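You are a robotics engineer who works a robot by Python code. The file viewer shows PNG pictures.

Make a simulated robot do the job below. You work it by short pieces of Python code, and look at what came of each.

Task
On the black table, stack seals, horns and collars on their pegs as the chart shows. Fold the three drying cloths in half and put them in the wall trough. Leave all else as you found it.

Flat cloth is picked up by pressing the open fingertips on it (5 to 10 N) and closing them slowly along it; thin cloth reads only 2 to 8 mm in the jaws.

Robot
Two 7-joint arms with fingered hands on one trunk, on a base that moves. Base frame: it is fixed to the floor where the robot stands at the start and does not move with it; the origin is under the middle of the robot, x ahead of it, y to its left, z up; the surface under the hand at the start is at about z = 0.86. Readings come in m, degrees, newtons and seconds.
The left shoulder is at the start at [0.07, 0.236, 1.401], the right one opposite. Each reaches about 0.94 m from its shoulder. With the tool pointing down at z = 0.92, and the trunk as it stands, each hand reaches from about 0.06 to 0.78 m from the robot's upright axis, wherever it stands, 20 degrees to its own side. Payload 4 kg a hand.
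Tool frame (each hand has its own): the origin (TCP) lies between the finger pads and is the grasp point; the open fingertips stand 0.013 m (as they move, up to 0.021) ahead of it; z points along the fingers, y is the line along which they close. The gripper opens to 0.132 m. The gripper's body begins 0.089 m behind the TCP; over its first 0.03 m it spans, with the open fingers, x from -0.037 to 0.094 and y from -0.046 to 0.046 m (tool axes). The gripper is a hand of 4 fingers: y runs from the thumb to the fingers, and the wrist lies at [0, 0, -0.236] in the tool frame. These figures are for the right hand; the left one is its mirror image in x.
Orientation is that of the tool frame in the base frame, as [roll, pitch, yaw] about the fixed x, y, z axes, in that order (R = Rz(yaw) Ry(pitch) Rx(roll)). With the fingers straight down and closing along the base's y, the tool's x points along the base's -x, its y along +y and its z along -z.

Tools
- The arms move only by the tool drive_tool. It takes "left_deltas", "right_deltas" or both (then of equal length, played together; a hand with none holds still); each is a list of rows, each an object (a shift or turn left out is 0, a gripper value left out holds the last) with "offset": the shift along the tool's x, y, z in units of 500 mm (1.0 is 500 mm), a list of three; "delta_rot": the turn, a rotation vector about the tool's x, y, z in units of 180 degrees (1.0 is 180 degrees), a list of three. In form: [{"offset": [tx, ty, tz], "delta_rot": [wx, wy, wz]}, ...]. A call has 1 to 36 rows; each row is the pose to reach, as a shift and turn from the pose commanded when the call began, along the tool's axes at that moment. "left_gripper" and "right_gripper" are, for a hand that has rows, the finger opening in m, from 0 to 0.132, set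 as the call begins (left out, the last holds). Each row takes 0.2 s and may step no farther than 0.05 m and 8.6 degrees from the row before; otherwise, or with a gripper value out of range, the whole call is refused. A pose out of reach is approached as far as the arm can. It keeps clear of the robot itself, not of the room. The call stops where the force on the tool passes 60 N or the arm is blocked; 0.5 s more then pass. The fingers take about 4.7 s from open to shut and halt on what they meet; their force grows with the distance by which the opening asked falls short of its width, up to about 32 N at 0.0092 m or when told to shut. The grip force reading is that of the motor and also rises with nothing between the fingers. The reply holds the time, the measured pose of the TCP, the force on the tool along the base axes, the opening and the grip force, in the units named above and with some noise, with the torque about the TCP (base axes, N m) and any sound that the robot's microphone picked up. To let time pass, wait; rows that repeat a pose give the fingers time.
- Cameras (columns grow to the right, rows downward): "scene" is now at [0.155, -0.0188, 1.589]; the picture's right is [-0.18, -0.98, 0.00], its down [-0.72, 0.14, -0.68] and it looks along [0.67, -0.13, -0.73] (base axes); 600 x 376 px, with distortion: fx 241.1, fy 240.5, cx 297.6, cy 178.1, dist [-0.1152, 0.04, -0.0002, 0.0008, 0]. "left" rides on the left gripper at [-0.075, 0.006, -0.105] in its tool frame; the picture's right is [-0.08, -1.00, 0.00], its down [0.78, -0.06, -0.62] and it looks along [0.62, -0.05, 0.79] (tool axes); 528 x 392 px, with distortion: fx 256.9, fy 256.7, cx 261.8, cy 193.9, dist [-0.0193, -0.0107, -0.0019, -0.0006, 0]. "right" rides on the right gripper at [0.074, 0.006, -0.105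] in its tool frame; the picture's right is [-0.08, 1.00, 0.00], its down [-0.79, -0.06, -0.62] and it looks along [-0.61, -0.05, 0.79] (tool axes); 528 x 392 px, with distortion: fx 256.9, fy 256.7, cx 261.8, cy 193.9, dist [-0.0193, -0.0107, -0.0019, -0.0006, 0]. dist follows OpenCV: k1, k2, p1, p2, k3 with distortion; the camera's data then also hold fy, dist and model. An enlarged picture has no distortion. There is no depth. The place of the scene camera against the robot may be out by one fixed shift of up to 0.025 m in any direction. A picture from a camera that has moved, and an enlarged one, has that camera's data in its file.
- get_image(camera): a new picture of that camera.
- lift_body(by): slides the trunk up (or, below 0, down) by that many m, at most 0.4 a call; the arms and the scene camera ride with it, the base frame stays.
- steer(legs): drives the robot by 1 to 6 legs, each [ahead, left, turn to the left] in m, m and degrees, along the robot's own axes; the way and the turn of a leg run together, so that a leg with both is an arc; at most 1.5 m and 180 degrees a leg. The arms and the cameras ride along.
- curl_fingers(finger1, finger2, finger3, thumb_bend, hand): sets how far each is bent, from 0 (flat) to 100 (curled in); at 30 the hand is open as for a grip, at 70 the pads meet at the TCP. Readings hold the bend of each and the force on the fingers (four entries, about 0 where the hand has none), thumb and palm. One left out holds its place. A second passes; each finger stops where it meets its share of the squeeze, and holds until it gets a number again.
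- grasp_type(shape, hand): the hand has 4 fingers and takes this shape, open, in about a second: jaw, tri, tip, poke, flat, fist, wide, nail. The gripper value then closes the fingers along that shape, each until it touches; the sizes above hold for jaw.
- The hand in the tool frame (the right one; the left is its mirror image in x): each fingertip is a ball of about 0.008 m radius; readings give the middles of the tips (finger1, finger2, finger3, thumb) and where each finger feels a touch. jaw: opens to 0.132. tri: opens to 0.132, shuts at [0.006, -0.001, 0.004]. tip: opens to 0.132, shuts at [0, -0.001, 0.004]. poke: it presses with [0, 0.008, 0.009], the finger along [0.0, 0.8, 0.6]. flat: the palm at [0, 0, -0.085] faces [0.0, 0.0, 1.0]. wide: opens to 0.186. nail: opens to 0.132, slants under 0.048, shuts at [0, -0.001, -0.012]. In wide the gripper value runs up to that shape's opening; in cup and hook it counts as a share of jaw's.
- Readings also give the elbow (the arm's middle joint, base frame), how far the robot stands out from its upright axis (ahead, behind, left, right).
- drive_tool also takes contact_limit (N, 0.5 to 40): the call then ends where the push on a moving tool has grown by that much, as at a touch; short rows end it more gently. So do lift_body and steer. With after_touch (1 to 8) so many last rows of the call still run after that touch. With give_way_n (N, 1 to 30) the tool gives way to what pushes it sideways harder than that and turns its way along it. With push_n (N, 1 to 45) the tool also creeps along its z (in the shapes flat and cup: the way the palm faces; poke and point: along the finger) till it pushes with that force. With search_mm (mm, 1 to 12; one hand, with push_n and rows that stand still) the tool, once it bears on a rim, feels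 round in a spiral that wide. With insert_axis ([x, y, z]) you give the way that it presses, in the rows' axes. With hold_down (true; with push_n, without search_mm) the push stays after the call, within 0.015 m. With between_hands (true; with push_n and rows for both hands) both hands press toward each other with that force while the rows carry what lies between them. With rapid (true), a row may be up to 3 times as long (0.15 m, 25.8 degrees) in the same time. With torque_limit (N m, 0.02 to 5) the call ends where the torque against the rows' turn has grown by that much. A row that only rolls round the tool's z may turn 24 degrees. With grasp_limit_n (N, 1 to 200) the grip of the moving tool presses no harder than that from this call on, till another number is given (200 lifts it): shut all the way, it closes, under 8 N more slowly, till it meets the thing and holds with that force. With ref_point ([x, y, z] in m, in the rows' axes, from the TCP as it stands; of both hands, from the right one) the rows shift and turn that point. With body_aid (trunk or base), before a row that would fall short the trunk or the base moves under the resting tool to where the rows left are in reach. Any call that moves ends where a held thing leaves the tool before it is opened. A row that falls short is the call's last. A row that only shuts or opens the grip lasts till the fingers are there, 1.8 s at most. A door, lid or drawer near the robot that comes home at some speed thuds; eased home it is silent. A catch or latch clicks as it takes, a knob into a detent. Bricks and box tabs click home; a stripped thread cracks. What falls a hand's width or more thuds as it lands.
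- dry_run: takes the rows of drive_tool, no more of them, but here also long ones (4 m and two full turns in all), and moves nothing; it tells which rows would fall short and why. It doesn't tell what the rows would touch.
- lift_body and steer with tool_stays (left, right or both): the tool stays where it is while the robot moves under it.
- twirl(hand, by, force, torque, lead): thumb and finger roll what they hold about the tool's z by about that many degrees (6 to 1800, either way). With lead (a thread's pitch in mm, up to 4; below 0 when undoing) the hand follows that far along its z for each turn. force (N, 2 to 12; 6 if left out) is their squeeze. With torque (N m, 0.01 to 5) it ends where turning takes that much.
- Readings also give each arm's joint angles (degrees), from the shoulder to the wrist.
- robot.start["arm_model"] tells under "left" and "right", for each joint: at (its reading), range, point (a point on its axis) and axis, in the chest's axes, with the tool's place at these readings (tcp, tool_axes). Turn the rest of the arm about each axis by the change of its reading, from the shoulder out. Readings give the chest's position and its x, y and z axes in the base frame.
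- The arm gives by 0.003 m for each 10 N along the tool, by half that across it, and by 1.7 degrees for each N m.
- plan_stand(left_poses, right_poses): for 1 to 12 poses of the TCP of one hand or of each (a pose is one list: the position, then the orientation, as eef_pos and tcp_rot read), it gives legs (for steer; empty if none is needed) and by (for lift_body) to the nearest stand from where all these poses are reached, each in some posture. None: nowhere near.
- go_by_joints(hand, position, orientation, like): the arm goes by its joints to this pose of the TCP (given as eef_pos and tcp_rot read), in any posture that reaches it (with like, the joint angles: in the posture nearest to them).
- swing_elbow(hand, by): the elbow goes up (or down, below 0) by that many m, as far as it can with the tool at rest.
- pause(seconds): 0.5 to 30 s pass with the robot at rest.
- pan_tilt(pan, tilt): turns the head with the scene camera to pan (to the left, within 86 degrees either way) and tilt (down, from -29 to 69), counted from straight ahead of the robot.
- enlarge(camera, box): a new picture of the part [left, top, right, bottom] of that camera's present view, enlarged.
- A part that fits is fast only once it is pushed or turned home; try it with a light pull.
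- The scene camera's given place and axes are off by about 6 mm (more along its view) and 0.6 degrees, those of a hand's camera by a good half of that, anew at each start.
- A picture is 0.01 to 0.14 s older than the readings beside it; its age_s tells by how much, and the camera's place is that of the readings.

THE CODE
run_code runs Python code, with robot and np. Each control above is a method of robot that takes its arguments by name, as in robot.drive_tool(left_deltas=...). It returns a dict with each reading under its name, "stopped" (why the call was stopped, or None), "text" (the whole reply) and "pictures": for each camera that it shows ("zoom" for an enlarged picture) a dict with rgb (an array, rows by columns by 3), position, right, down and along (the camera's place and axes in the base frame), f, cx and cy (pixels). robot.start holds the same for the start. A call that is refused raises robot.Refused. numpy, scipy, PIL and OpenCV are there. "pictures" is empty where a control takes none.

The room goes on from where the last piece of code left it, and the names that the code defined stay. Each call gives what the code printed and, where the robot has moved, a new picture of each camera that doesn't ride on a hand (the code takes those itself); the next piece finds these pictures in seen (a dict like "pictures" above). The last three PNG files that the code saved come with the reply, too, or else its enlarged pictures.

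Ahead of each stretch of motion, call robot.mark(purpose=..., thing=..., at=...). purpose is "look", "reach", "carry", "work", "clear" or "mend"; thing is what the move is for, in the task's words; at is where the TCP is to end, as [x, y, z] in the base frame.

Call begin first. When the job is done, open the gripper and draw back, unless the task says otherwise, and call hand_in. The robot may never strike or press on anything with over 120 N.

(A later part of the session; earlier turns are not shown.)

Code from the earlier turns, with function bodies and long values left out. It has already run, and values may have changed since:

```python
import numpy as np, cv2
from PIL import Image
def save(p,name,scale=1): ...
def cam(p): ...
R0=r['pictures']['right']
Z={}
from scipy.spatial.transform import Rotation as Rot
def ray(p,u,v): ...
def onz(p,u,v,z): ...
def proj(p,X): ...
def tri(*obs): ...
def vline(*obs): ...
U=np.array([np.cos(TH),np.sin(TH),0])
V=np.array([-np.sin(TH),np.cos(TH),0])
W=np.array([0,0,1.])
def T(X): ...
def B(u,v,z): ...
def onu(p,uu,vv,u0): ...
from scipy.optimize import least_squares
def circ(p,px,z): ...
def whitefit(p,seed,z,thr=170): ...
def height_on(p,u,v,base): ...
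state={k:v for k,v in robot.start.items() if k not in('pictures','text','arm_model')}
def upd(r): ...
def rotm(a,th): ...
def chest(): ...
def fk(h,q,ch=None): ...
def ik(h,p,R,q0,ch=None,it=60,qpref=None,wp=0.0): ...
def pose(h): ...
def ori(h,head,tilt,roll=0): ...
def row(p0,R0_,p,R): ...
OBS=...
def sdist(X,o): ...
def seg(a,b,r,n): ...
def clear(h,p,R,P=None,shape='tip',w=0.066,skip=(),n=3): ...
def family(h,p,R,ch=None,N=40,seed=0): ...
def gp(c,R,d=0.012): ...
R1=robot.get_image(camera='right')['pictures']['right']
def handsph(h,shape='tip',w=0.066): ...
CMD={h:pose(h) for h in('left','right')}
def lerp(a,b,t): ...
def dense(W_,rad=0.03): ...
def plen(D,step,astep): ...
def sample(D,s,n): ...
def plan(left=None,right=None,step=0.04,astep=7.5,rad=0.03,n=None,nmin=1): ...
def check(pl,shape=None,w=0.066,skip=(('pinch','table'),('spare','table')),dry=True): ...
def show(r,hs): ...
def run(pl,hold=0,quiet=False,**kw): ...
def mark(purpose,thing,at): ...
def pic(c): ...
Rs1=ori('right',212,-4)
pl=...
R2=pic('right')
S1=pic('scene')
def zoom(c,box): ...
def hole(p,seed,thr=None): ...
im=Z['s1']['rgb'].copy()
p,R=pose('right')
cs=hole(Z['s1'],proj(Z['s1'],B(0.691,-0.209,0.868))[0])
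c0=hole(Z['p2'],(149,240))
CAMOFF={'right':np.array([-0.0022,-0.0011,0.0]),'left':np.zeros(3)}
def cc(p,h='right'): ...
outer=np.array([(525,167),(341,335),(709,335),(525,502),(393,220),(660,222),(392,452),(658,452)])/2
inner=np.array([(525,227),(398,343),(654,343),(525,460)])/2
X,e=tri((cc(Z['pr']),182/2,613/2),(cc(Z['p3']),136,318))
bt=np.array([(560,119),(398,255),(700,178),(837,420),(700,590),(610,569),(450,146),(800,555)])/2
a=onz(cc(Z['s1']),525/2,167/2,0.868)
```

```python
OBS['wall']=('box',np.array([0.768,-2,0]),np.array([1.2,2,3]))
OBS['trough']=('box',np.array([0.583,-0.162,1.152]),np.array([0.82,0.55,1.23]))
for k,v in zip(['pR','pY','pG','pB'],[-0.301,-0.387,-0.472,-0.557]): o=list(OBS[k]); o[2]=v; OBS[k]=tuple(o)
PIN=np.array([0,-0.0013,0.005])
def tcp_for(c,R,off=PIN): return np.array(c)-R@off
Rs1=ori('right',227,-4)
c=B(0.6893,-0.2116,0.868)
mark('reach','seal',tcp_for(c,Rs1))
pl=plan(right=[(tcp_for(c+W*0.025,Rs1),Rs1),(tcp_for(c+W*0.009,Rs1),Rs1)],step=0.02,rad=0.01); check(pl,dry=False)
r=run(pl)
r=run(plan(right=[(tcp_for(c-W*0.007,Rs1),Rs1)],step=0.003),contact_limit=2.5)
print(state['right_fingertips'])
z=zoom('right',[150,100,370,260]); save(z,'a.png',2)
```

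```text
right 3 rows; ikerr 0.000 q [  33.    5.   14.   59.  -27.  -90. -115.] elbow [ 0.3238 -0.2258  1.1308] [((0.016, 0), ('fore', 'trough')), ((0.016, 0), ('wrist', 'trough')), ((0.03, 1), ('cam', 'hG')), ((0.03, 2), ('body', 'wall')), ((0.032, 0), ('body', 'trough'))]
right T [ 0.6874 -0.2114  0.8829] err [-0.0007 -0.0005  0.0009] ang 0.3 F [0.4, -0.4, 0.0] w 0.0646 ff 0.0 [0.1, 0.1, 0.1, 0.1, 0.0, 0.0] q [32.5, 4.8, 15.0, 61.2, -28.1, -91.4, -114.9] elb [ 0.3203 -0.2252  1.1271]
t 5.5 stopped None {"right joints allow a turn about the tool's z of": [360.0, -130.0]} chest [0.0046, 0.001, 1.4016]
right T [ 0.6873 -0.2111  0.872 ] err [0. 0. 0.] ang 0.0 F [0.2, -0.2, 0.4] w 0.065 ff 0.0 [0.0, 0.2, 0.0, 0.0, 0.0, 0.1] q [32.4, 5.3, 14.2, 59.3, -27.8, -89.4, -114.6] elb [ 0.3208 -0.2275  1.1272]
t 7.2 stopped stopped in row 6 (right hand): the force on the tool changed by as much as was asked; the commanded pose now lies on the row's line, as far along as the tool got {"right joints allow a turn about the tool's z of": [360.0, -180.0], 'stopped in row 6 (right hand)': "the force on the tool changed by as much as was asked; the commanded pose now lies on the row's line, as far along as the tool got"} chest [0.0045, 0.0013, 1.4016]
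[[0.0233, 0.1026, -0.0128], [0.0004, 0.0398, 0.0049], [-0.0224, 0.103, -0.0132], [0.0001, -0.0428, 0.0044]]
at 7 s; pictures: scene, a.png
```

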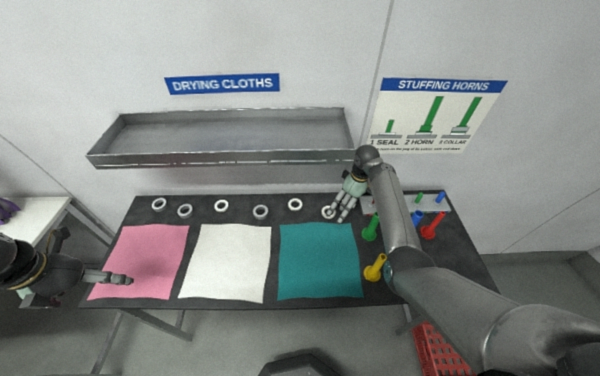

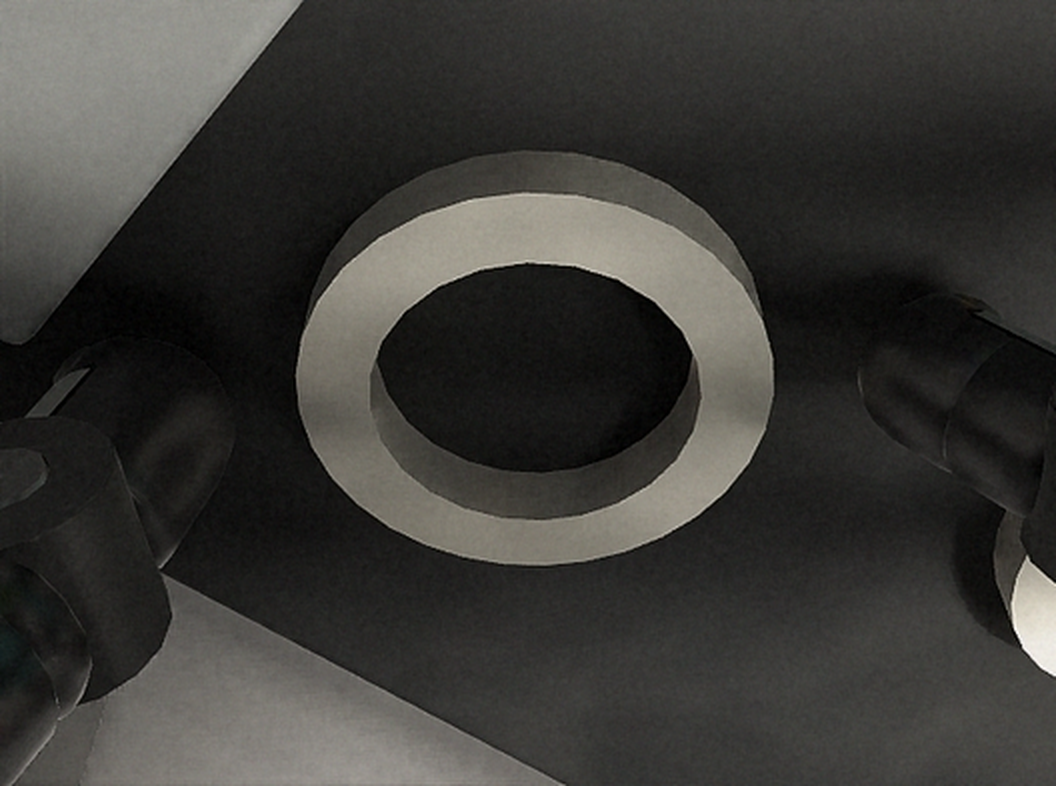

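```python
mark('reach','seal',CMD['right'][0])
r=run({'right':[CMD['right']]*3},right_gripper=0.0,grasp_limit_n=8,push_n=3)
print(state['right_fingertips'])
za=zoom('right',[150,100,370,260]); save(za,'a.png',1.5)
if state['right_gripper_width']>0.04:
    p,R=CMD['right']
    mark('carry','seal',B(0.677,-0.301,0.89))
    r=run(plan(right=[(p+W*0.024,R)],step=0.008))
    print(state['right_fingertips'])
    zb=zoom('right',[150,100,370,260]); save(zb,'b.png',1.5)
```

```text
right T [ 0.6874 -0.2109  0.8717] err [0. 0. 0.] ang 0.0 F [-0.2, 0.7, 2.7] w 0.0437 ff 7.9 [0.1, 7.6, 0.1, 0.0, 6.3, 0.0] q [32.6, 5.5, 14.0, 59.0, -28.0, -89.2, -114.8] elb [ 0.3209 -0.2286  1.1271]
t 9.2 stopped None {'left_mean force': [-0.11, 0.09, 0.1], 'right_mean force': [-0.2, 0.55, 2.74], 'right_touch': [None, [0.0011, 0.0251, 0.0068], None, [-0.0001, -0.0239, 0.0071]], "right joints allow a turn about the tool's z of": [360.0, -180.0]} chest [0.0039, 0.0016, 1.4017]
[[0.023, 0.0912, -0.0025], [0.0001, 0.03, 0.0052], [-0.0237, 0.0902, -0.0034], [-0.0002, -0.0306, 0.0029]]
right T [ 0.6867 -0.2109  0.8942] err [0. 0. 0.] ang 0.0 F [0.2, -0.4, -0.2] w 0.0286 ff 0.1 [0.0, 0.0, 0.0, 0.1, 0.0, 0.0] q [32.5, 4.2, 16.0, 63.1, -29.4, -93.4, -114.6] elb [ 0.3199 -0.2225  1.1272]
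t 10.2 stopped stopped in row 3 (right hand): the held thing left the tool; the commanded pose is now the measured one {"right joints allow a turn about the tool's z of": [360.0, -130.0], 'stopped in row 3 (right hand)': 'the held thing left the tool; the commanded pose is now the measured one'} chest [0.0044, 0.0014, 1.4016]
[[0.0228, 0.0946, -0.0051], [-0.0007, 0.0182, 0.0042], [-0.0229, 0.095, -0.0051], [-0.0006, -0.0239, 0.0029]]
at 11 s; pictures: scene, a.png, b.png
```

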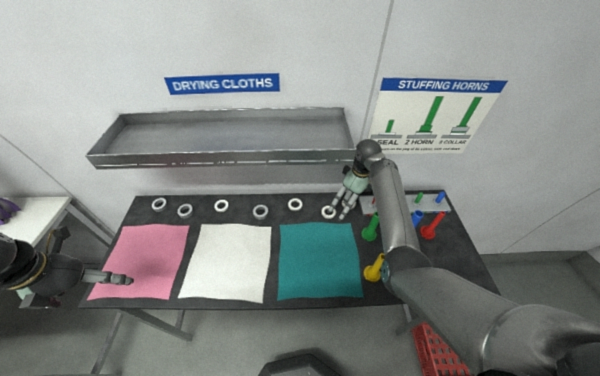

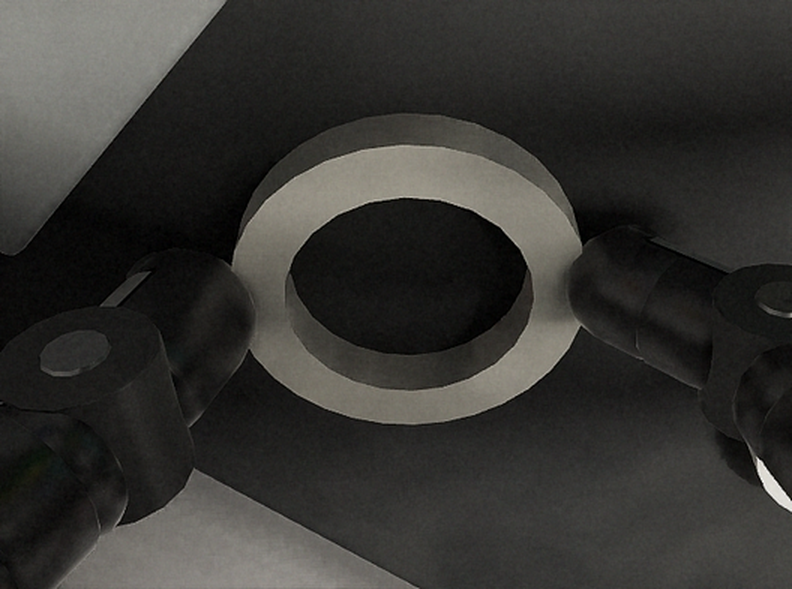

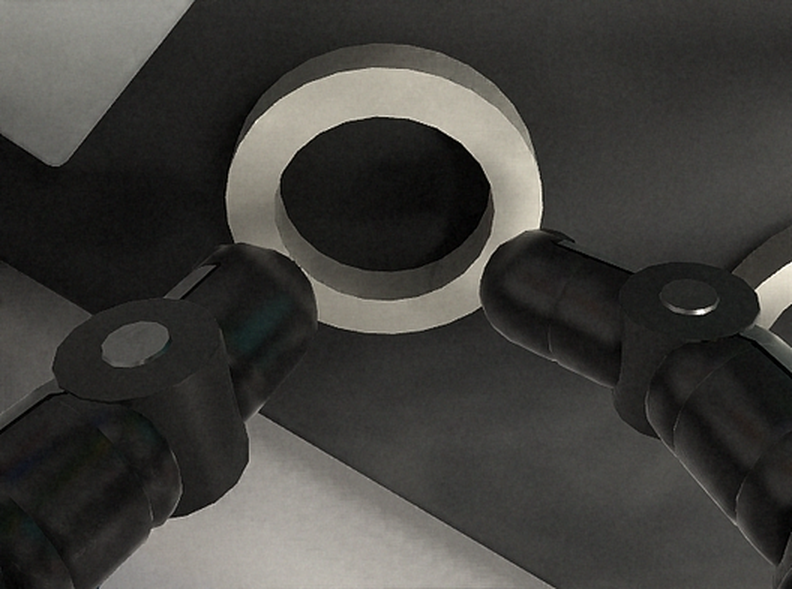

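```python
def circ_known(p,px,D):
    s=least_squares(lambda z:circ_raw(p,px,z[0])[1]-D,[0.87],diff_step=1e-4)
    return circ_raw(p,px,s.x[0])
def circ_raw(p,px,z):
    P=np.array([onz(p,u,v,z)[:2] for u,v in px])
    A=np.c_[2*P,np.ones(len(P))]; s=np.linalg.lstsq(A,(P**2).sum(1),rcond=None)[0]
    return np.array([s[0],s[1],z]),2*np.sqrt(s[2]+s[0]**2+s[1]**2)
o1=np.array([(534,192),(296,382),(775,375),(537,566)])/2
print('at touch',[ (T(c),d) for c,d in [circ_known(cc(z),o1,0.050)]])
print('R2',[ (T(c),d) for c,d in [circ_known(cc(Z['s1']),outer,0.050)]])
print('R0',[ (T(c),d) for c,d in [circ_known(cc(Z['p2']),c0[1][::3],0.050)]])
o2=np.array([(384,67),(226,195),(543,190),(386,334)])/1.5
print('now',[ (T(c),d) for c,d in [circ_known(cc(zb),o2,0.050)]])
for D in(0.048,0.049,0.051,0.052): print(D,T(circ_known(cc(z),o1,D)[0]),T(circ_known(cc(Z['s1']),outer,D)[0]),T(circ_known(cc(Z['p2']),c0[1][::3],D)[0]))
zf=zoom('right',[180,140,340,235]); 
im=np.clip((zf['rgb']/255.)**0.55*255*1.1,0,255).astype(np.uint8)
p,R=pose('right')
for t in state['right_fingertips']:
    c=proj(cc(zf),p+R@np.array(t))[0]; d=(p+R@np.array(t)-zf['position'])@zf['along']
    cv2.circle(im,tuple(int(round(x)) for x in c),int(0.008/d*zf['f']),(255,0,0),1)
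Image.fromarray(im).resize((1056,786),Image.LANCZOS).save('a.png')
zs=zoom('scene',[315,170,375,230]); save(zs,'b.png',1.5)
zs=zoom('scene',[380,130,480,160]); save(zs,'c.png',1.5)
```

```text
at touch [(array([ 0.6882, -0.2129,  0.8714]), np.float64(0.04999999999996894))]
R2 [(array([ 0.6881, -0.2123,  0.8707]), np.float64(0.05000000000030478))]
R0 [(array([ 0.6888, -0.2114,  0.8686]), np.float64(0.0499999999999978))]
now [(array([ 0.6895, -0.214 ,  0.8714]), np.float64(0.04999999999999003))]
0.048 [ 0.6858 -0.2151  0.8754] [ 0.6852 -0.2138  0.8767] [ 0.6841 -0.2112  0.878 ]
0.049 [ 0.687  -0.214   0.8734] [ 0.6866 -0.213   0.8737] [ 0.6864 -0.2113  0.8733]
0.051 [ 0.6894 -0.2118  0.8694] [ 0.6895 -0.2115  0.8676] [ 0.6912 -0.2115  0.864 ]
0.052 [ 0.6906 -0.2107  0.8674] [ 0.691  -0.2108  0.8646] [ 0.6935 -0.2116  0.8593]
at 11 s; pictures: a.png, b.png, c.png
```

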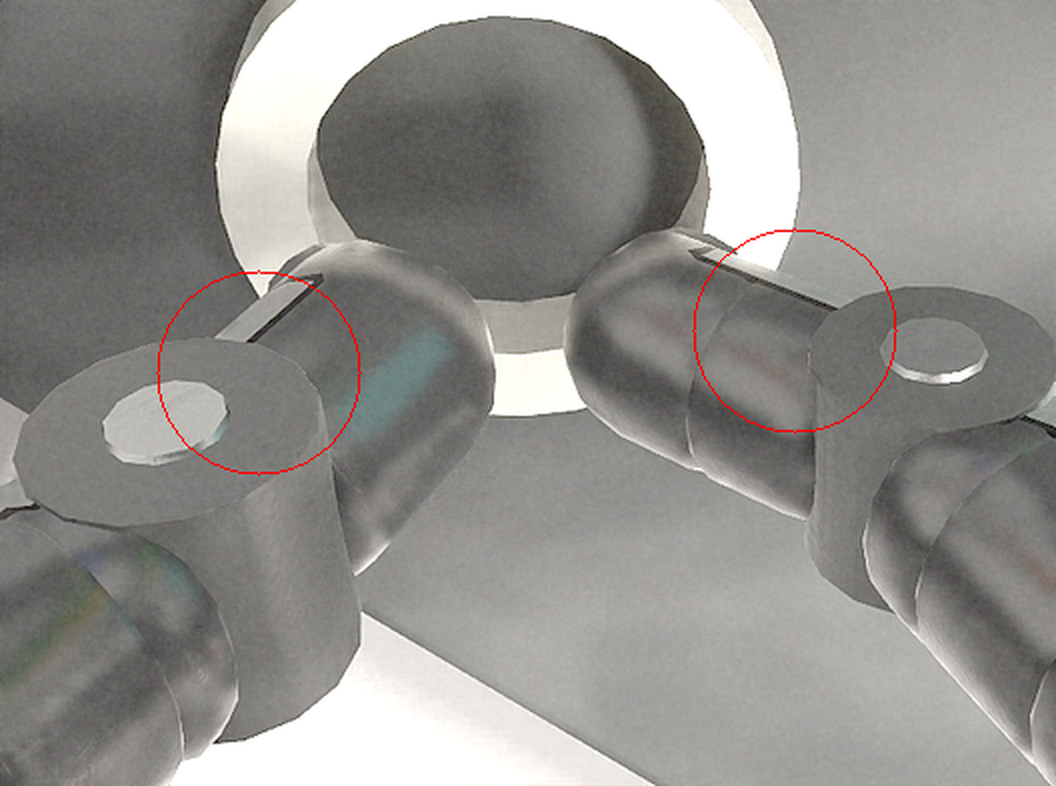

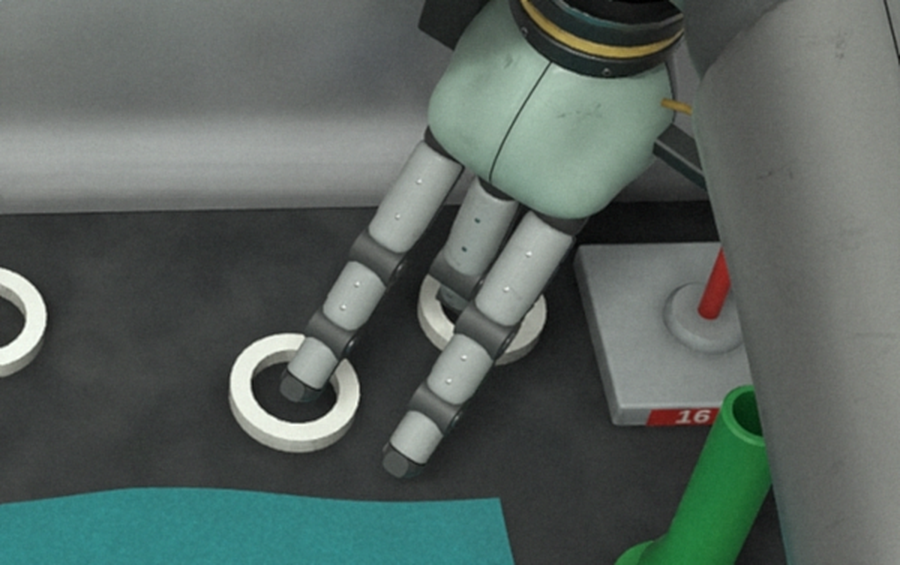

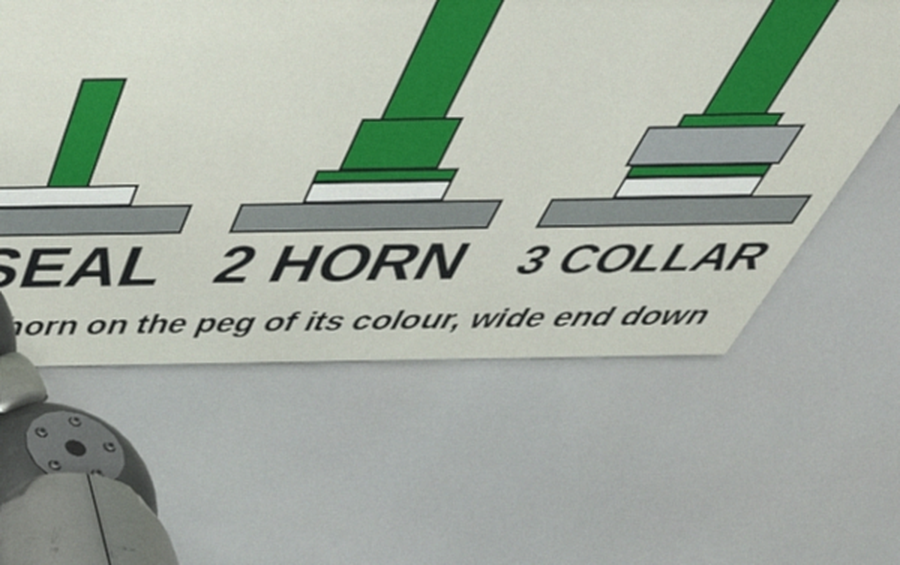

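```python
Rs1=ori('right',227,-4)@rotm([1,0,0],np.radians(-1.3))
c=B(0.6908,-0.2130,0.867)
mark('mend','seal',tcp_for(c,Rs1))
p,R=CMD['right']
pl={'right':[lerp((p,R),(tcp_for(c+W*0.014,Rs1),Rs1),t) for t in np.linspace(0,1,9)[1:]]}
r=run(pl,right_gripper=0.059,grasp_limit_n=5)
print(state['right_fingertips'])
r=run(plan(right=[(tcp_for(c-W*0.006,Rs1),Rs1)],step=0.004),contact_limit=2.5)
r=run({'right':[CMD['right']]*3},right_gripper=0.0,grasp_limit_n=5,push_n=3)
print(state['right_fingertips'])
r=run({'right':[CMD['right']]*4},push_n=12)
print(state['right_fingertips'])
za=zoom('right',[170,120,350,255]); save(za,'a.png',1.5)
```

```text
right T [ 0.6895 -0.2126  0.8862] err [-0.0002 -0.0002  0.0002] ang 0.4 F [0.2, -0.3, -0.1] w 0.0581 ff 0.1 [0.0, 0.0, 0.0, 0.0, 0.0, 0.0] q [33.6, 4.8, 16.5, 59.9, -29.3, -92.0, -115.2] elb [ 0.3255 -0.2247  1.1308]
t 13.0 stopped None {"right joints allow a turn about the tool's z of": [360.0, -120.0]} chest [0.0045, 0.0013, 1.4016]
[[0.0227, 0.0993, -0.0089], [-0.0007, 0.0367, 0.0057], [-0.0232, 0.0989, -0.0092], [-0.0002, -0.0387, 0.0039]]
right T [ 0.6901 -0.2124  0.8725] err [0. 0. 0.] ang 0.0 F [0.5, -0.4, -0.3] w 0.0583 ff 0.1 [0.0, 0.0, 0.0, 0.0, 0.0, 0.0] q [33.6, 5.5, 15.2, 57.5, -28.9, -89.3, -114.9] elb [ 0.3259 -0.2284  1.131 ]
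t 14.8 stopped stopped in row 6 (right hand): the force on the tool changed by as much as was asked; the commanded pose now lies on the row's line, as far along as the tool got {"right joints allow a turn about the tool's z of": [360.0, -180.0], 'stopped in row 6 (right hand)': "the force on the tool changed by as much as was asked; the commanded pose now lies on the row's line, as far along as the tool got"} chest [0.0046, 0.0012, 1.4016]
right T [ 0.6904 -0.2124  0.8722] err [0. 0. 0.] ang 0.0 F [-0.5, -0.2, 3.3] w 0.0437 ff 5.8 [0.1, 4.6, 0.0, 0.0, 6.0, 0.1] q [34.1, 5.7, 14.8, 56.6, -28.6, -89.3, -114.9] elb [ 0.3281 -0.2294  1.133 ]
t 17.0 stopped None {'left_mean force': [-0.14, 0.33, -0.03], 'right_mean force': [-0.4, -0.26, 3.08], 'right_touch': [None, [0.0001, 0.0239, 0.0067], None, [0.0012, -0.0279, 0.0085]], "right joints allow a turn about the tool's z of": [360.0, -180.0]} chest [0.0038, 0.0015, 1.4017]
[[0.0225, 0.0828, 0.0011], [-0.0008, 0.0289, 0.0051], [-0.0233, 0.0827, 0.0001], [-0.0003, -0.0318, 0.0035]]
right T [ 0.6908 -0.2128  0.8717] err [0. 0. 0.] ang 0.0 F [-1.3, -0.5, 12.4] w 0.0437 ff 5.2 [0.0, 8.2, 0.0, 0.0, 12.4, 0.1] q [34.1, 6.0, 14.3, 56.1, -28.4, -88.6, -114.7] elb [ 0.3294 -0.2299  1.134 ]
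t 18.0 stopped None {'left_mean force': [-0.05, 0.28, -0.07], 'right_mean force': [-1.32, -0.44, 8.98], 'right_touch': [None, [0.0, 0.0251, 0.0076], None, [0.0042, -0.0312, 0.0103]], "right joints allow a turn about the tool's z of": [360.0, -180.0]} chest [0.0021, 0.0021, 1.4018]
[[0.023, 0.0822, 0.0023], [-0.0008, 0.0289, 0.0051], [-0.0225, 0.0815, 0.0024], [0.0001, -0.0308, 0.0031]]
at 18 s; pictures: scene, a.png
```

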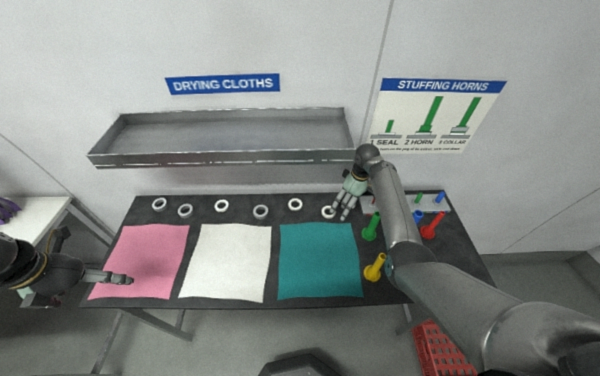

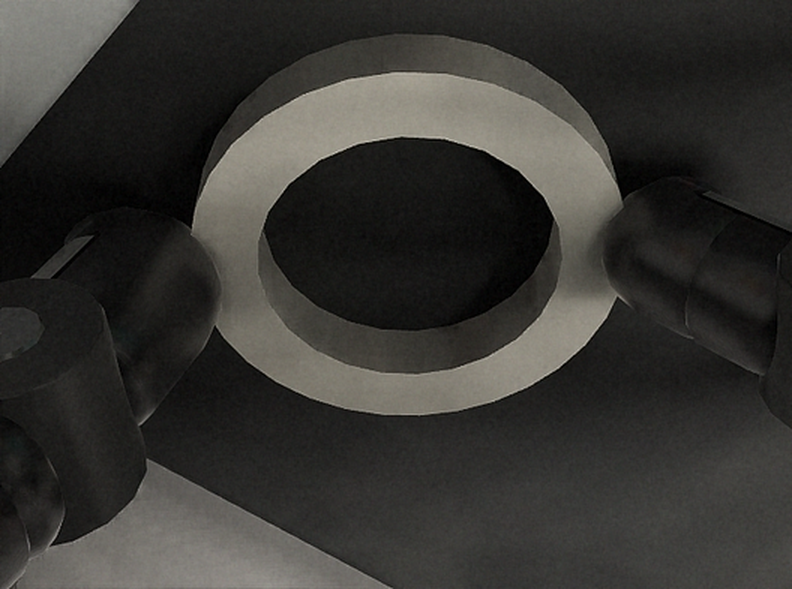

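```python
p,R=CMD['right']
mark('carry','seal',B(0.677,-0.301,0.89))
r=run({'right':[(p+W*d,R) for d in (0.001,0.003,0.006,0.010,0.014)]})
print(state['right_fingertips'])
zb=zoom('right',[170,120,350,255]); save(zb,'b.png',1.5)
```

```text
right T [ 0.6898 -0.212   0.8795] err [0. 0. 0.] ang 0.0 F [0.2, -0.1, -1.1] w 0.0432 ff 5.2 [0.0, 3.8, 0.0, 0.0, 3.8, 0.1] q [34.0, 5.3, 15.7, 58.0, -29.4, -90.8, -114.6] elb [ 0.3279 -0.2273  1.133 ]
t 19.4 stopped None {'right_touch': [None, [-0.0003, 0.0227, 0.0085], None, [0.0003, -0.0247, 0.0072]], "right joints allow a turn about the tool's z of": [360.0, -180.0]} chest [0.0044, 0.0015, 1.4018]
[[0.023, 0.0822, 0.0023], [-0.0008, 0.0289, 0.0051], [-0.0225, 0.0815, 0.0024], [0.0005, -0.0322, 0.003]]
at 19 s; pictures: scene, b.png
```

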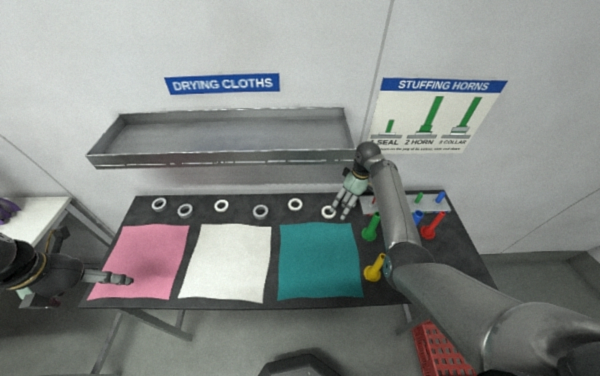

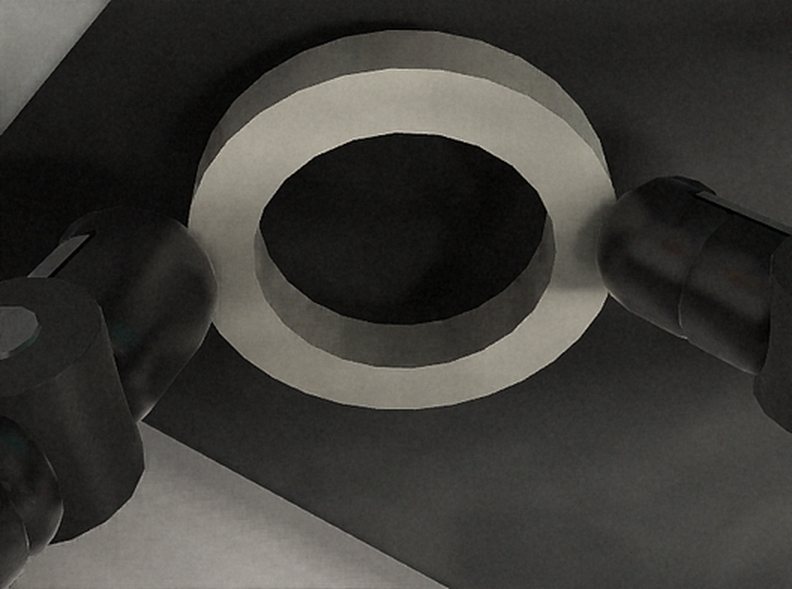

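```python
p,R=CMD['right']
RING=np.array([0,-0.001,0.0078])
def yawed(R,deg): return rotm([0,0,1],np.radians(deg))@R
Rp=yawed(R,-25)
cR=B(0.6768,-0.3008,0.878)
pl=plan(right=[(p+W*0.035-V*0.004,R),(B(0.682,-0.252,0.950),yawed(R,-14)),(tcp_for(cR+W*0.064,Rp,RING),Rp),(tcp_for(cR+W*0.016,Rp,RING),Rp)],step=0.022,rad=0.016)
check(pl,w=0.044,dry=False)
mark('carry','seal',tcp_for(cR,Rp,RING))
r=run(pl)
zb=zoom('right',[170,100,350,235]); save(zb,'b.png',2)
```

```text
right 10 rows; ikerr 0.000 q [  31.    8.   23.   65.  -23.  -95. -105.] elbow [ 0.3137 -0.2488  1.1244] [((0.004, 5), ('pinch', 'pR')), ((0.027, 0), ('body', 'wall')), ((0.029, 1), ('fore', 'trough')), ((0.029, 1), ('wrist', 'trough')), ((0.033, 9), ('pinch', 'pY'))]
right T [ 0.676  -0.3005  0.9014] err [ 0.     -0.0003 -0.0004] ang 0.3 F [0.3, 0.0, -0.2] w 0.0432 ff 4.4 [0.0, 3.8, 0.0, 0.1, 3.8, 0.1] q [30.5, 7.6, 24.2, 66.7, -24.5, -95.4, -103.7] elb [ 0.3107 -0.2481  1.121 ]
t 21.9 stopped None {'right_touch': [None, [0.0006, 0.0227, 0.0077], None, [0.0001, -0.0242, 0.0067]], "right joints allow a turn about the tool's z of": [360.0, -140.0]} chest [0.0042, 0.001, 1.4018]
at 22 s; pictures: scene, b.png
```

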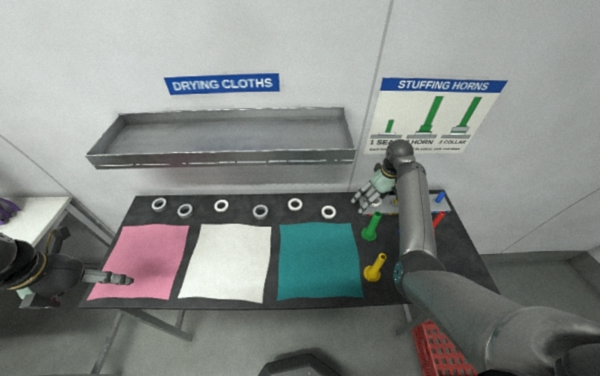

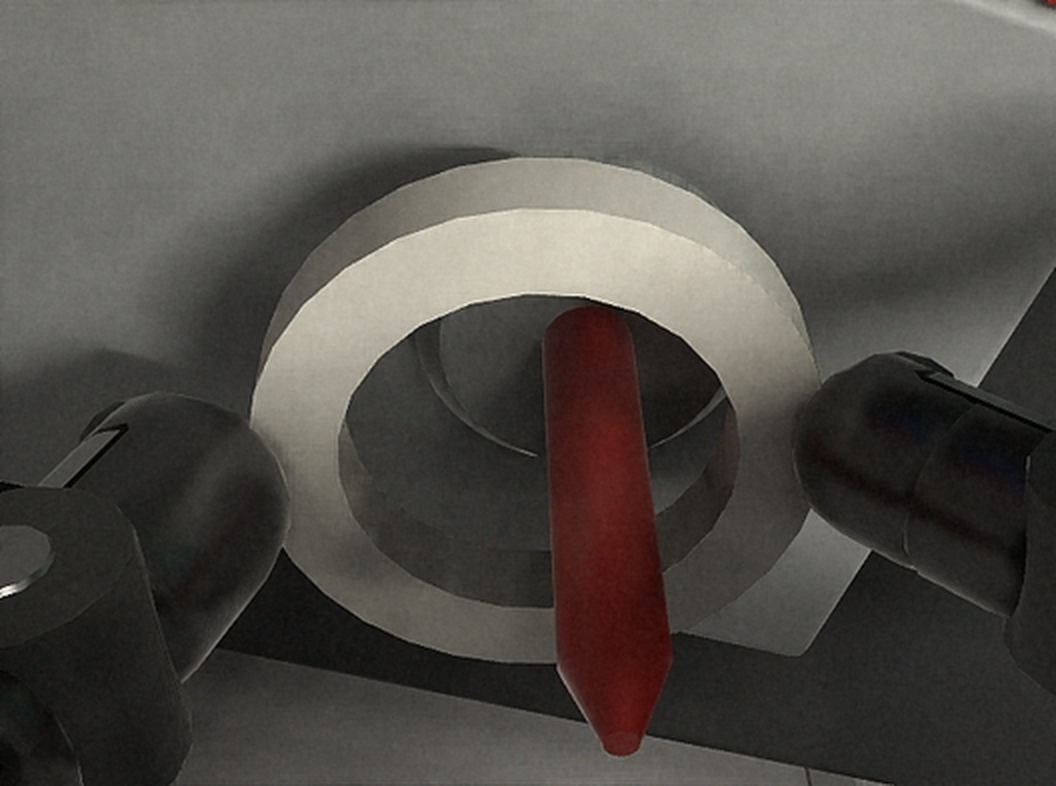

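```python
q=cc(zb)
o=np.array([(540,208),(252,425),(822,410),(530,663)])/2
i=np.array([(540,294),(338,450),(738,445),(530,607)])/2
for D in (0.049,0.050,0.051):
    c,_=circ_known(q,o,D); print(D,T(c),circ(q,i,c[2]),pose('right')[1].T@(c-pose('right')[0]))
for zz in (0.875,0.878,0.881):
    b=onz(q,587/2,343/2,zz); print(T(b),height_on(q,621/2,742/2,b))
print(T(tri((q,621/2,742/2),(cc(Z['pr']),182/2,613/2),(cc(Z['p3']),136,318))[0]),tri((q,621/2,742/2),(cc(Z['pr']),182/2,613/2),(cc(Z['p3']),136,318))[1])
print(T(tri((q,587/2,343/2),(cc(Z['pr']),634/2,362/2),(cc(Z['p3']),245,186))[0]),tri((q,587/2,343/2),(cc(Z['pr']),634/2,362/2),(cc(Z['p3']),245,186))[1])
print('corner',T(onz(q,802/2,656/2,0.872)))
print(cam(zb),pose('right'))
```

```text
0.049 [ 0.6741 -0.3029  0.9009] (array([ 0.674 , -0.3029,  0.9009]), np.float64(0.0342), 0.0) [ 0.0027 -0.0014  0.0003]
0.05 [ 0.6756 -0.3023  0.8989] (array([ 0.6756, -0.3023,  0.8989]), np.float64(0.0349), 0.0) [ 0.0012 -0.0015  0.0024]
0.051 [ 0.6772 -0.3017  0.8968] (array([ 0.6771, -0.3018,  0.8968]), np.float64(0.0356), 0.0) [-0.0003 -0.0017  0.0045]
[ 0.6773 -0.2958  0.875 ] (np.float64(0.9274425834433534), np.float64(0.00026497403036866886))
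[ 0.6755 -0.2967  0.878 ] (np.float64(0.9291839345559727), np.float64(0.000258614517800616))
[ 0.6736 -0.2975  0.881 ] (np.float64(0.930925285668592), np.float64(0.00025225500523256314))
[ 0.6734 -0.2981  0.9316] [0.0003076049636886418, 0.0005341511771964017, 0.0005202642467671144]
[ 0.6729 -0.2978  0.8822] [8.877250532210204e-05, 0.0005719466768986186, 0.0006468816627170264]
corner [ 0.716  -0.2536  0.872 ]
{'position': array([ 0.5394, -0.4182,  1.0008]), 'right': array([-0.1537,  0.9877,  0.0293]), 'down': array([0.7353, 0.0946, 0.6711]), 'along': array([ 0.6601,  0.1247, -0.7408]), 'f': 743.5, 'cx': 269.0, 'cy': 272.9, 'age_s': 0.016} (array([ 0.6203, -0.4032,  0.9014]), array([[-0.9711, -0.23  ,  0.064 ],
       [-0.2278,  0.9729,  0.0401],
       [-0.0715,  0.0244, -0.9971]]))
at 22 s; pictures: none, as the robot has not moved
```

```python
p,R=CMD['right']
p1=p+V*0.0048-U*0.0007
mark('carry','seal',p1-W*0.016)
r=run({'right':[(p1-W*0.002,R),(p1-W*0.006,R)]},quiet=True)
r=run(plan(right=[(p1-W*0.024,R)],step=0.004),contact_limit=2.5)
zc=zoom('right',[170,100,350,235]); save(zc,'b.png',2)
Rr0=Rot.from_euler('xyz',robot.start['right_tcp_rot'],degrees=True).as_matrix()
print(2*proj(cc(R0),np.array(robot.start['right_eef_pos'])+np.array(robot.start['right_fingertips'])@Rr0.T))
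```

```text
right T [ 0.6747 -0.2964  0.8867] err [0. 0. 0.] ang 0.0 F [-0.5, -0.1, 0.2] w 0.0432 ff 4.6 [0.0, 4.1, 0.1, 0.1, 3.9, 0.0] q [29.9, 7.8, 23.2, 65.0, -24.3, -93.1, -103.0] elb [ 0.3082 -0.2498  1.1189]
t 23.9 stopped stopped in row 5 (right hand): the force on the tool changed by as much as was asked; the commanded pose now lies on the row's line, as far along as the tool got {'right_touch': [None, [-0.0001, 0.0229, 0.008], None, [-0.0001, -0.0252, 0.0071]], "right joints allow a turn about the tool's z of": [360.0, -140.0], 'stopped in row 5 (right hand)': "the force on the tool changed by as much as was asked; the commanded pose now lies on the row's line, as far along as the tool got"} chest [0.0042, 0.0012, 1.4018]
[[851.1974 252.6743]
 [822.2668 339.4188]
 [797.6341 407.2224]
 [248.048  374.3238]]
at 24 s; pictures: scene, b.png
```

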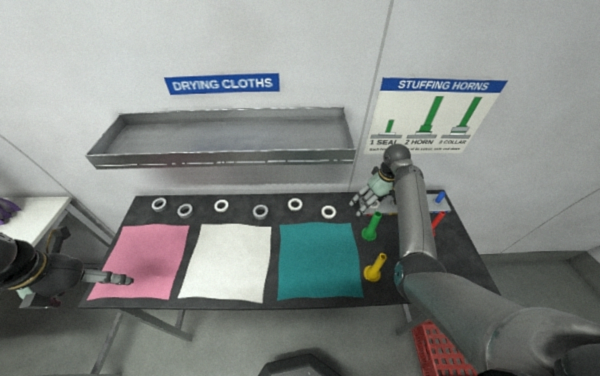

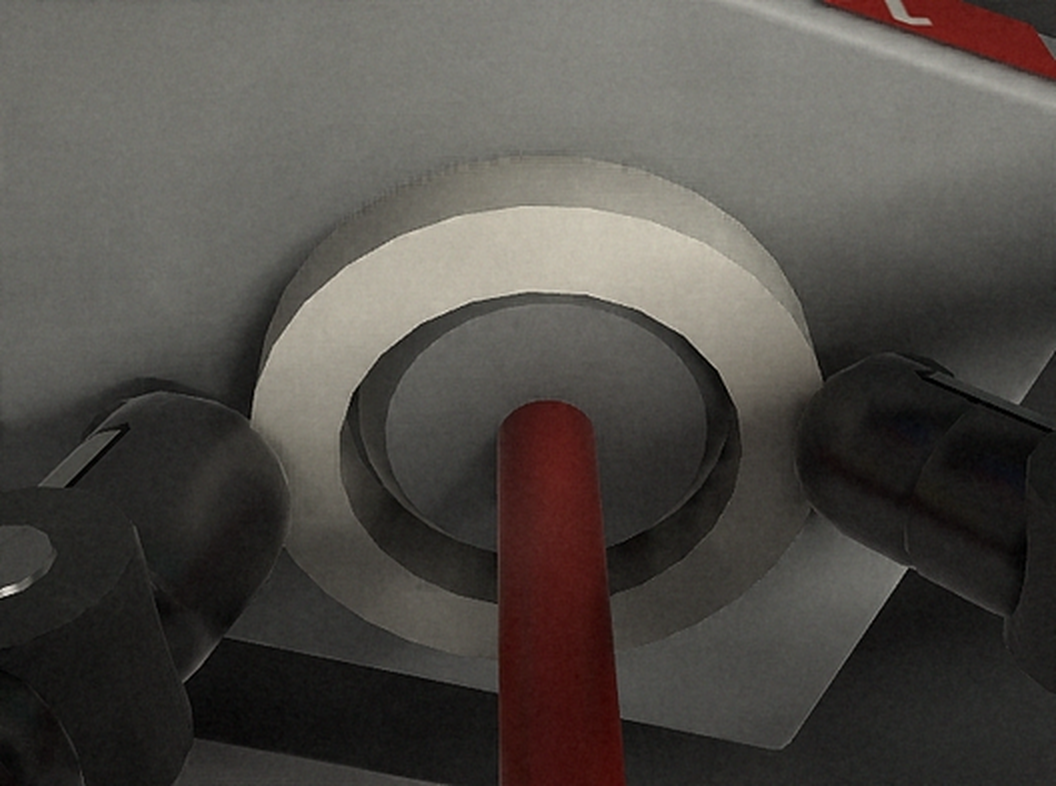

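```python
CAMOFF['right']=np.array([-0.0016,-0.0033,0.0068])
R3=pic('right'); save(R3,'a.png',2)
Z['tr']=zoom('scene',[300,95,400,175]); save(Z['tr'],'b.png',2)
Z['tl']=zoom('scene',[75,100,175,180]); save(Z['tl'],'c.png',2)
for nm,p_,px in [('R0',Z['p2'],c0[1][::3]),('R2',Z['s1'],outer),('touch',z,o1)]:
    print(nm,T(circ_known(cc(p_),px,0.049)[0]))
```

```text
R0 [ 0.6888 -0.2105  0.8666]
R2 [ 0.6889 -0.2111  0.8672]
touch [ 0.6887 -0.2115  0.8669]
at 24 s; pictures: a.png, b.png, c.png
```

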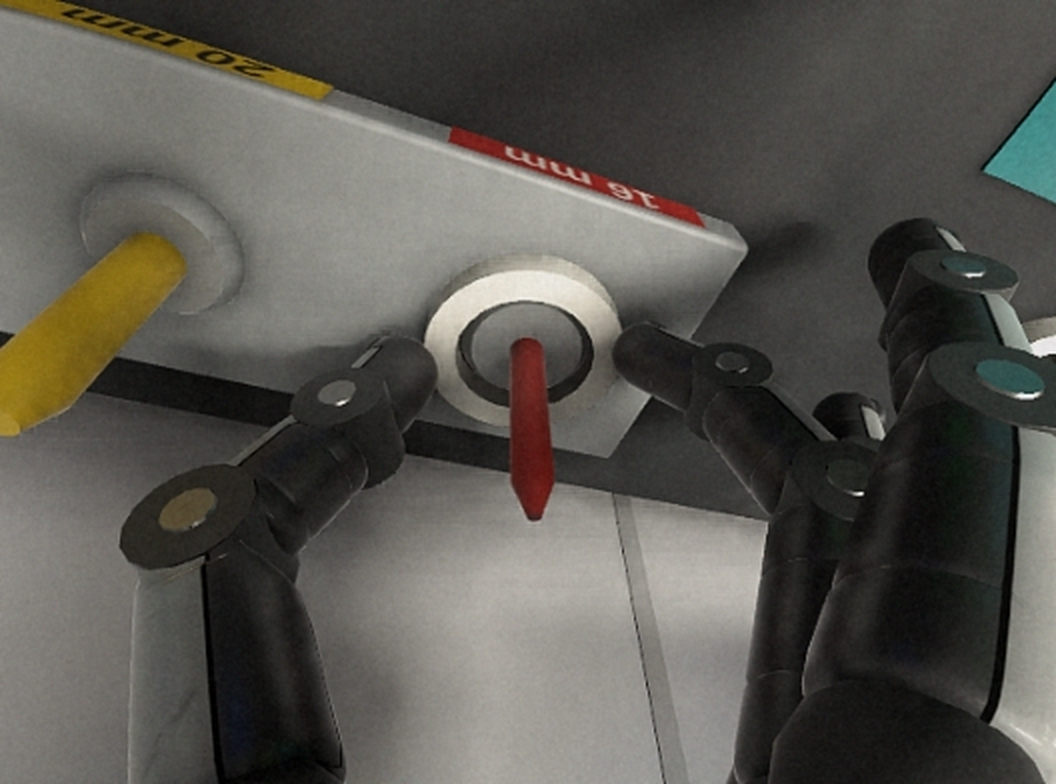

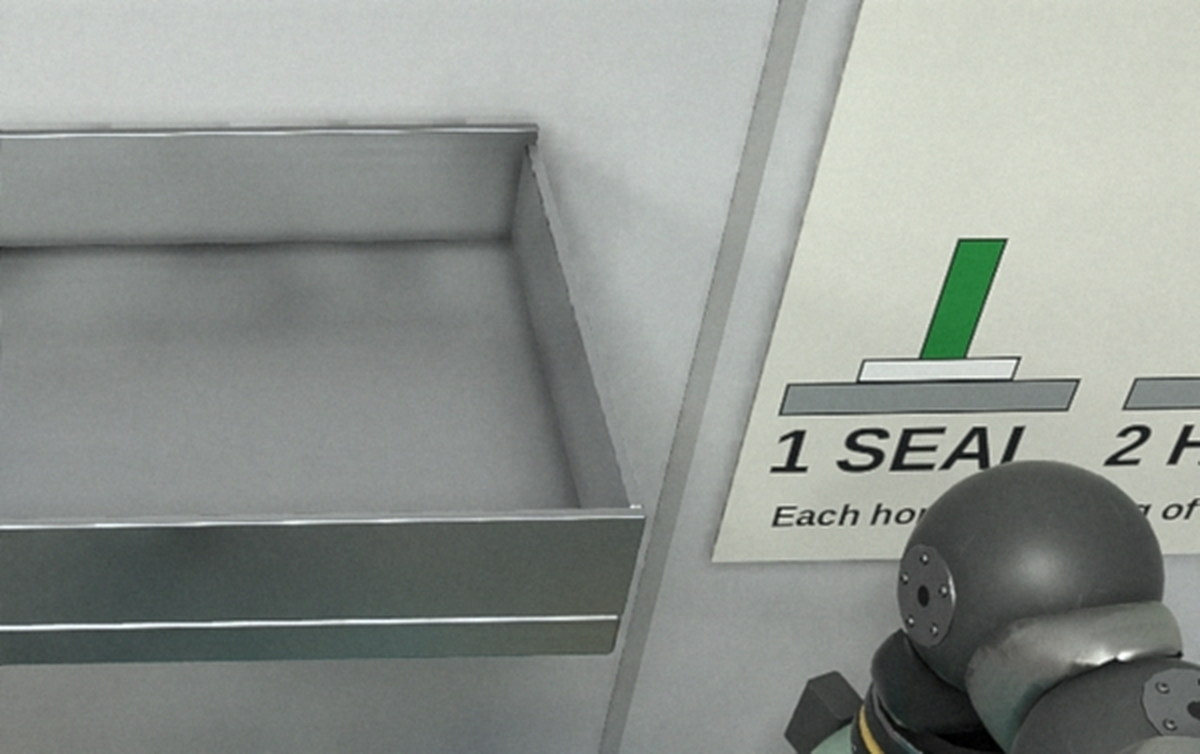

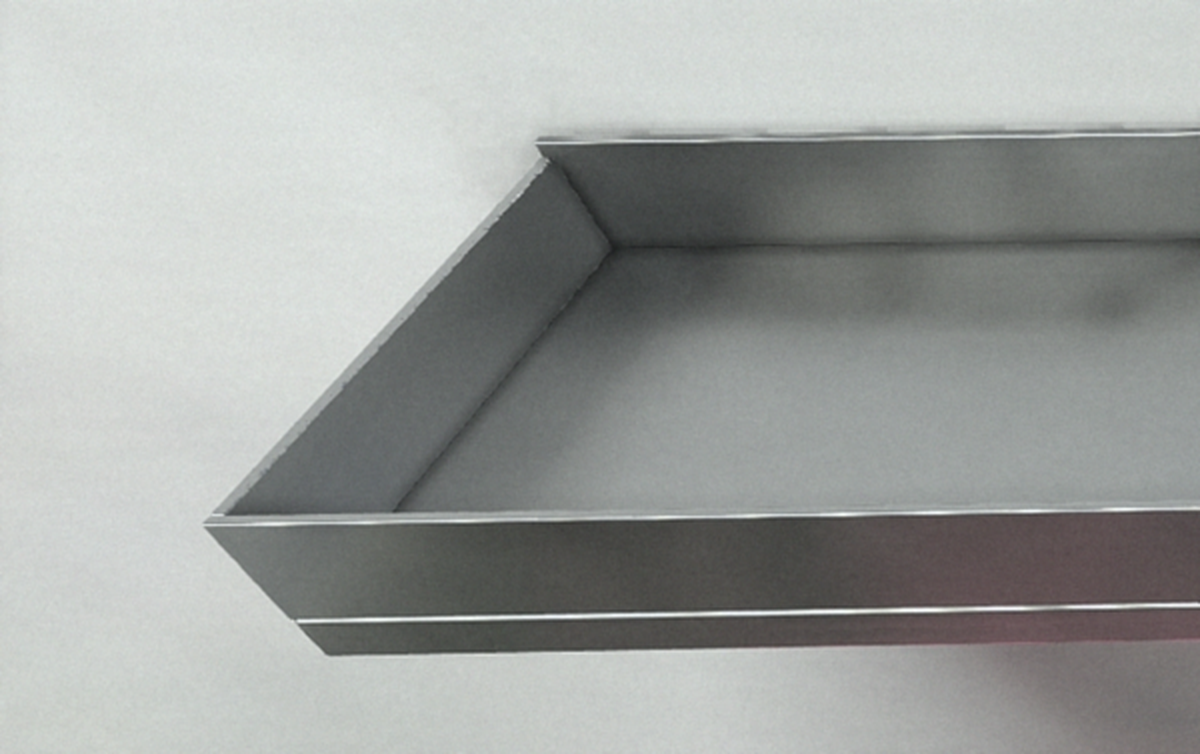

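```python
ZT=0.858; ZS=0.8665; ZB=0.872
s2=circ_raw(cc(Z['p2']),hole(Z['p2'],(407,155))[1][::3],ZS)[0]; print('s2',T(s2))
s1=B(0.6888,-0.2108,ZS)
s3=onz(cc(R1),659/1.5,232/1.5,ZS); print('s3',T(s3))
tc=onz(cc(R0),521/2,91/2,ZT+0.002); print('teal corner',T(tc),T(onz(cc(R3),982/2,171/2,ZT+0.002)))
print('yellow',T(tri((cc(R3),150/2,262/2),(cc(Z['p1']),154,213))[0]),T(tri((cc(R3),7/2,423/2),(cc(Z['p1']),50,272))[0]))
print('board',T(tri((cc(R3),610/2,456/2),(cc(Z['s1']),148/2,378/2))[0]),T(onz(cc(R3),610/2,456/2,ZB)),T(onz(cc(R3),748/2,246/2,ZB)))
sm=vline((cc(R3),622/2,495/2),(cc(R3),680/2,780/2),(cc(R0),463/2,378/2),(cc(R0),403/2,783/2),(cc(R2),411/2,360/2),(cc(R2),345/2,650/2)); print('seam',T([*sm,0]))
q_=state['right_joint angles']; p,R=pose('right'); wr=p-0.236*R[:,2]
p0=np.array(robot.start['right_eef_pos']); wr0=p0-0.236*Rr0[:,2]
obs=[(Z['r2'],502,165,s1),(Z['r2'],414,203,s2),(Z['r2'],267,170,s3),(Z['r2'],512,258,tc),(Z['t1'],437,125,wr0),(Z['tr'],1031/2,583/2,wr),
     (Z['tr'],790/2,0,None),(Z['tr'],612/2,750/2,None)]
def sc(p,x=None):
    x=SCX if x is None else x
    q=dict(p); M=np.array([p['right'],p['down'],p['along']]).T
    q['position']=np.array(p['position'])+M@x[:3]; M2=M@Rot.from_rotvec(x[3:6]).as_matrix()
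    q['right'],q['down'],q['along']=M2.T; return q
def res(x):
    out=[]
    for p_,u,v,X in obs:
        o,d=ray(sc(p_,x),u,v)
        if X is None: out.append((np.array([-d[1],d[0]])/np.hypot(d[0],d[1]))@(sm-o[:2])/0.003)
        else: out+=list(np.cross(X-o,d)/0.0015)
    return np.r_[out,x[:3]/0.012,x[3:]/0.008]
s=least_squares(res,np.zeros(6)); SCX=s.x; print(SCX,np.round(s.fun,1))
uw=T([*sm,0])[0]
for uw_ in (uw-0.008,uw,uw+0.008):
    bk=onu(sc(Z['tr']),538/2,126/2,uw_); zs_=onu(sc(Z['tr']),532/2,147/2,uw_-0.004)[2]
    f=onz(sc(Z['tr']),643/2,516/2,zs_); fl=onz(sc(Z['tl']),205/2,523/2,zs_)
    print('wall',uw_,'back top',T(bk),'side top',zs_,'front',T(f),T(fl),'bottom',T(onu(sc(Z['tr']),612/2,653/2,T(f)[0])),T(onu(sc(Z['tl']),328/2,655/2,T(fl)[0])),'floor',T(onu(sc(Z['tr']),511/2,240/2,uw_-0.004)))
```

```text
s2 [ 0.6533 -0.1317  0.8665]
s3 [ 0.6852 -0.0129  0.8665]
teal corner [ 0.605  -0.2028  0.86  ] [ 0.6045 -0.2048  0.86  ]
yellow [ 0.6762 -0.3834  0.8741] [ 0.6732 -0.3795  0.9263]
board [ 0.7141 -0.2545  0.8697] [ 0.7113 -0.256   0.872 ] [ 0.6348 -0.2559  0.872 ]
seam [ 0.7583 -0.225   0.    ]
[ 0.0106 -0.0021  0.0055 -0.0061  0.0009 -0.0026] [ 0.2 -0.3  0.2  0.1  0.4 -0.   0.3 -2.   0.5 -0.9  1.4 -1.   0.4  1.  -0.2 -0.2 -0.3  0.  -1.2 -0.1  0.9 -0.2  0.5 -0.8  0.1 -0.3]
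wall 0.7503036546385324 back top [ 0.7503 -0.1509  1.2313] side top 1.2266557434741454 front [ 0.5758 -0.1502  1.2267] [0.5741 0.495  1.2267] bottom [ 0.5758 -0.1507  1.1788] [0.5741 0.4952 1.1784] floor [ 0.7463 -0.1473  1.1938]
wall 0.7583036546385324 back top [ 0.7583 -0.1529  1.2265] side top 1.2217430015387685 front [ 0.5815 -0.1522  1.2217] [0.5797 0.5018 1.2217] bottom [ 0.5815 -0.1528  1.1732] [0.5797 0.502  1.1728] floor [ 0.7543 -0.1493  1.1884]
wall 0.7663036546385324 back top [ 0.7663 -0.1549  1.2217] side top 1.2168302596033913 front [ 0.5872 -0.1542  1.2168] [0.5854 0.5086 1.2168] bottom [ 0.5872 -0.1548  1.1677] [0.5854 0.5088 1.1672] floor [ 0.7623 -0.1512  1.1831]
at 24 s; pictures: none, as the robot has not moved
```

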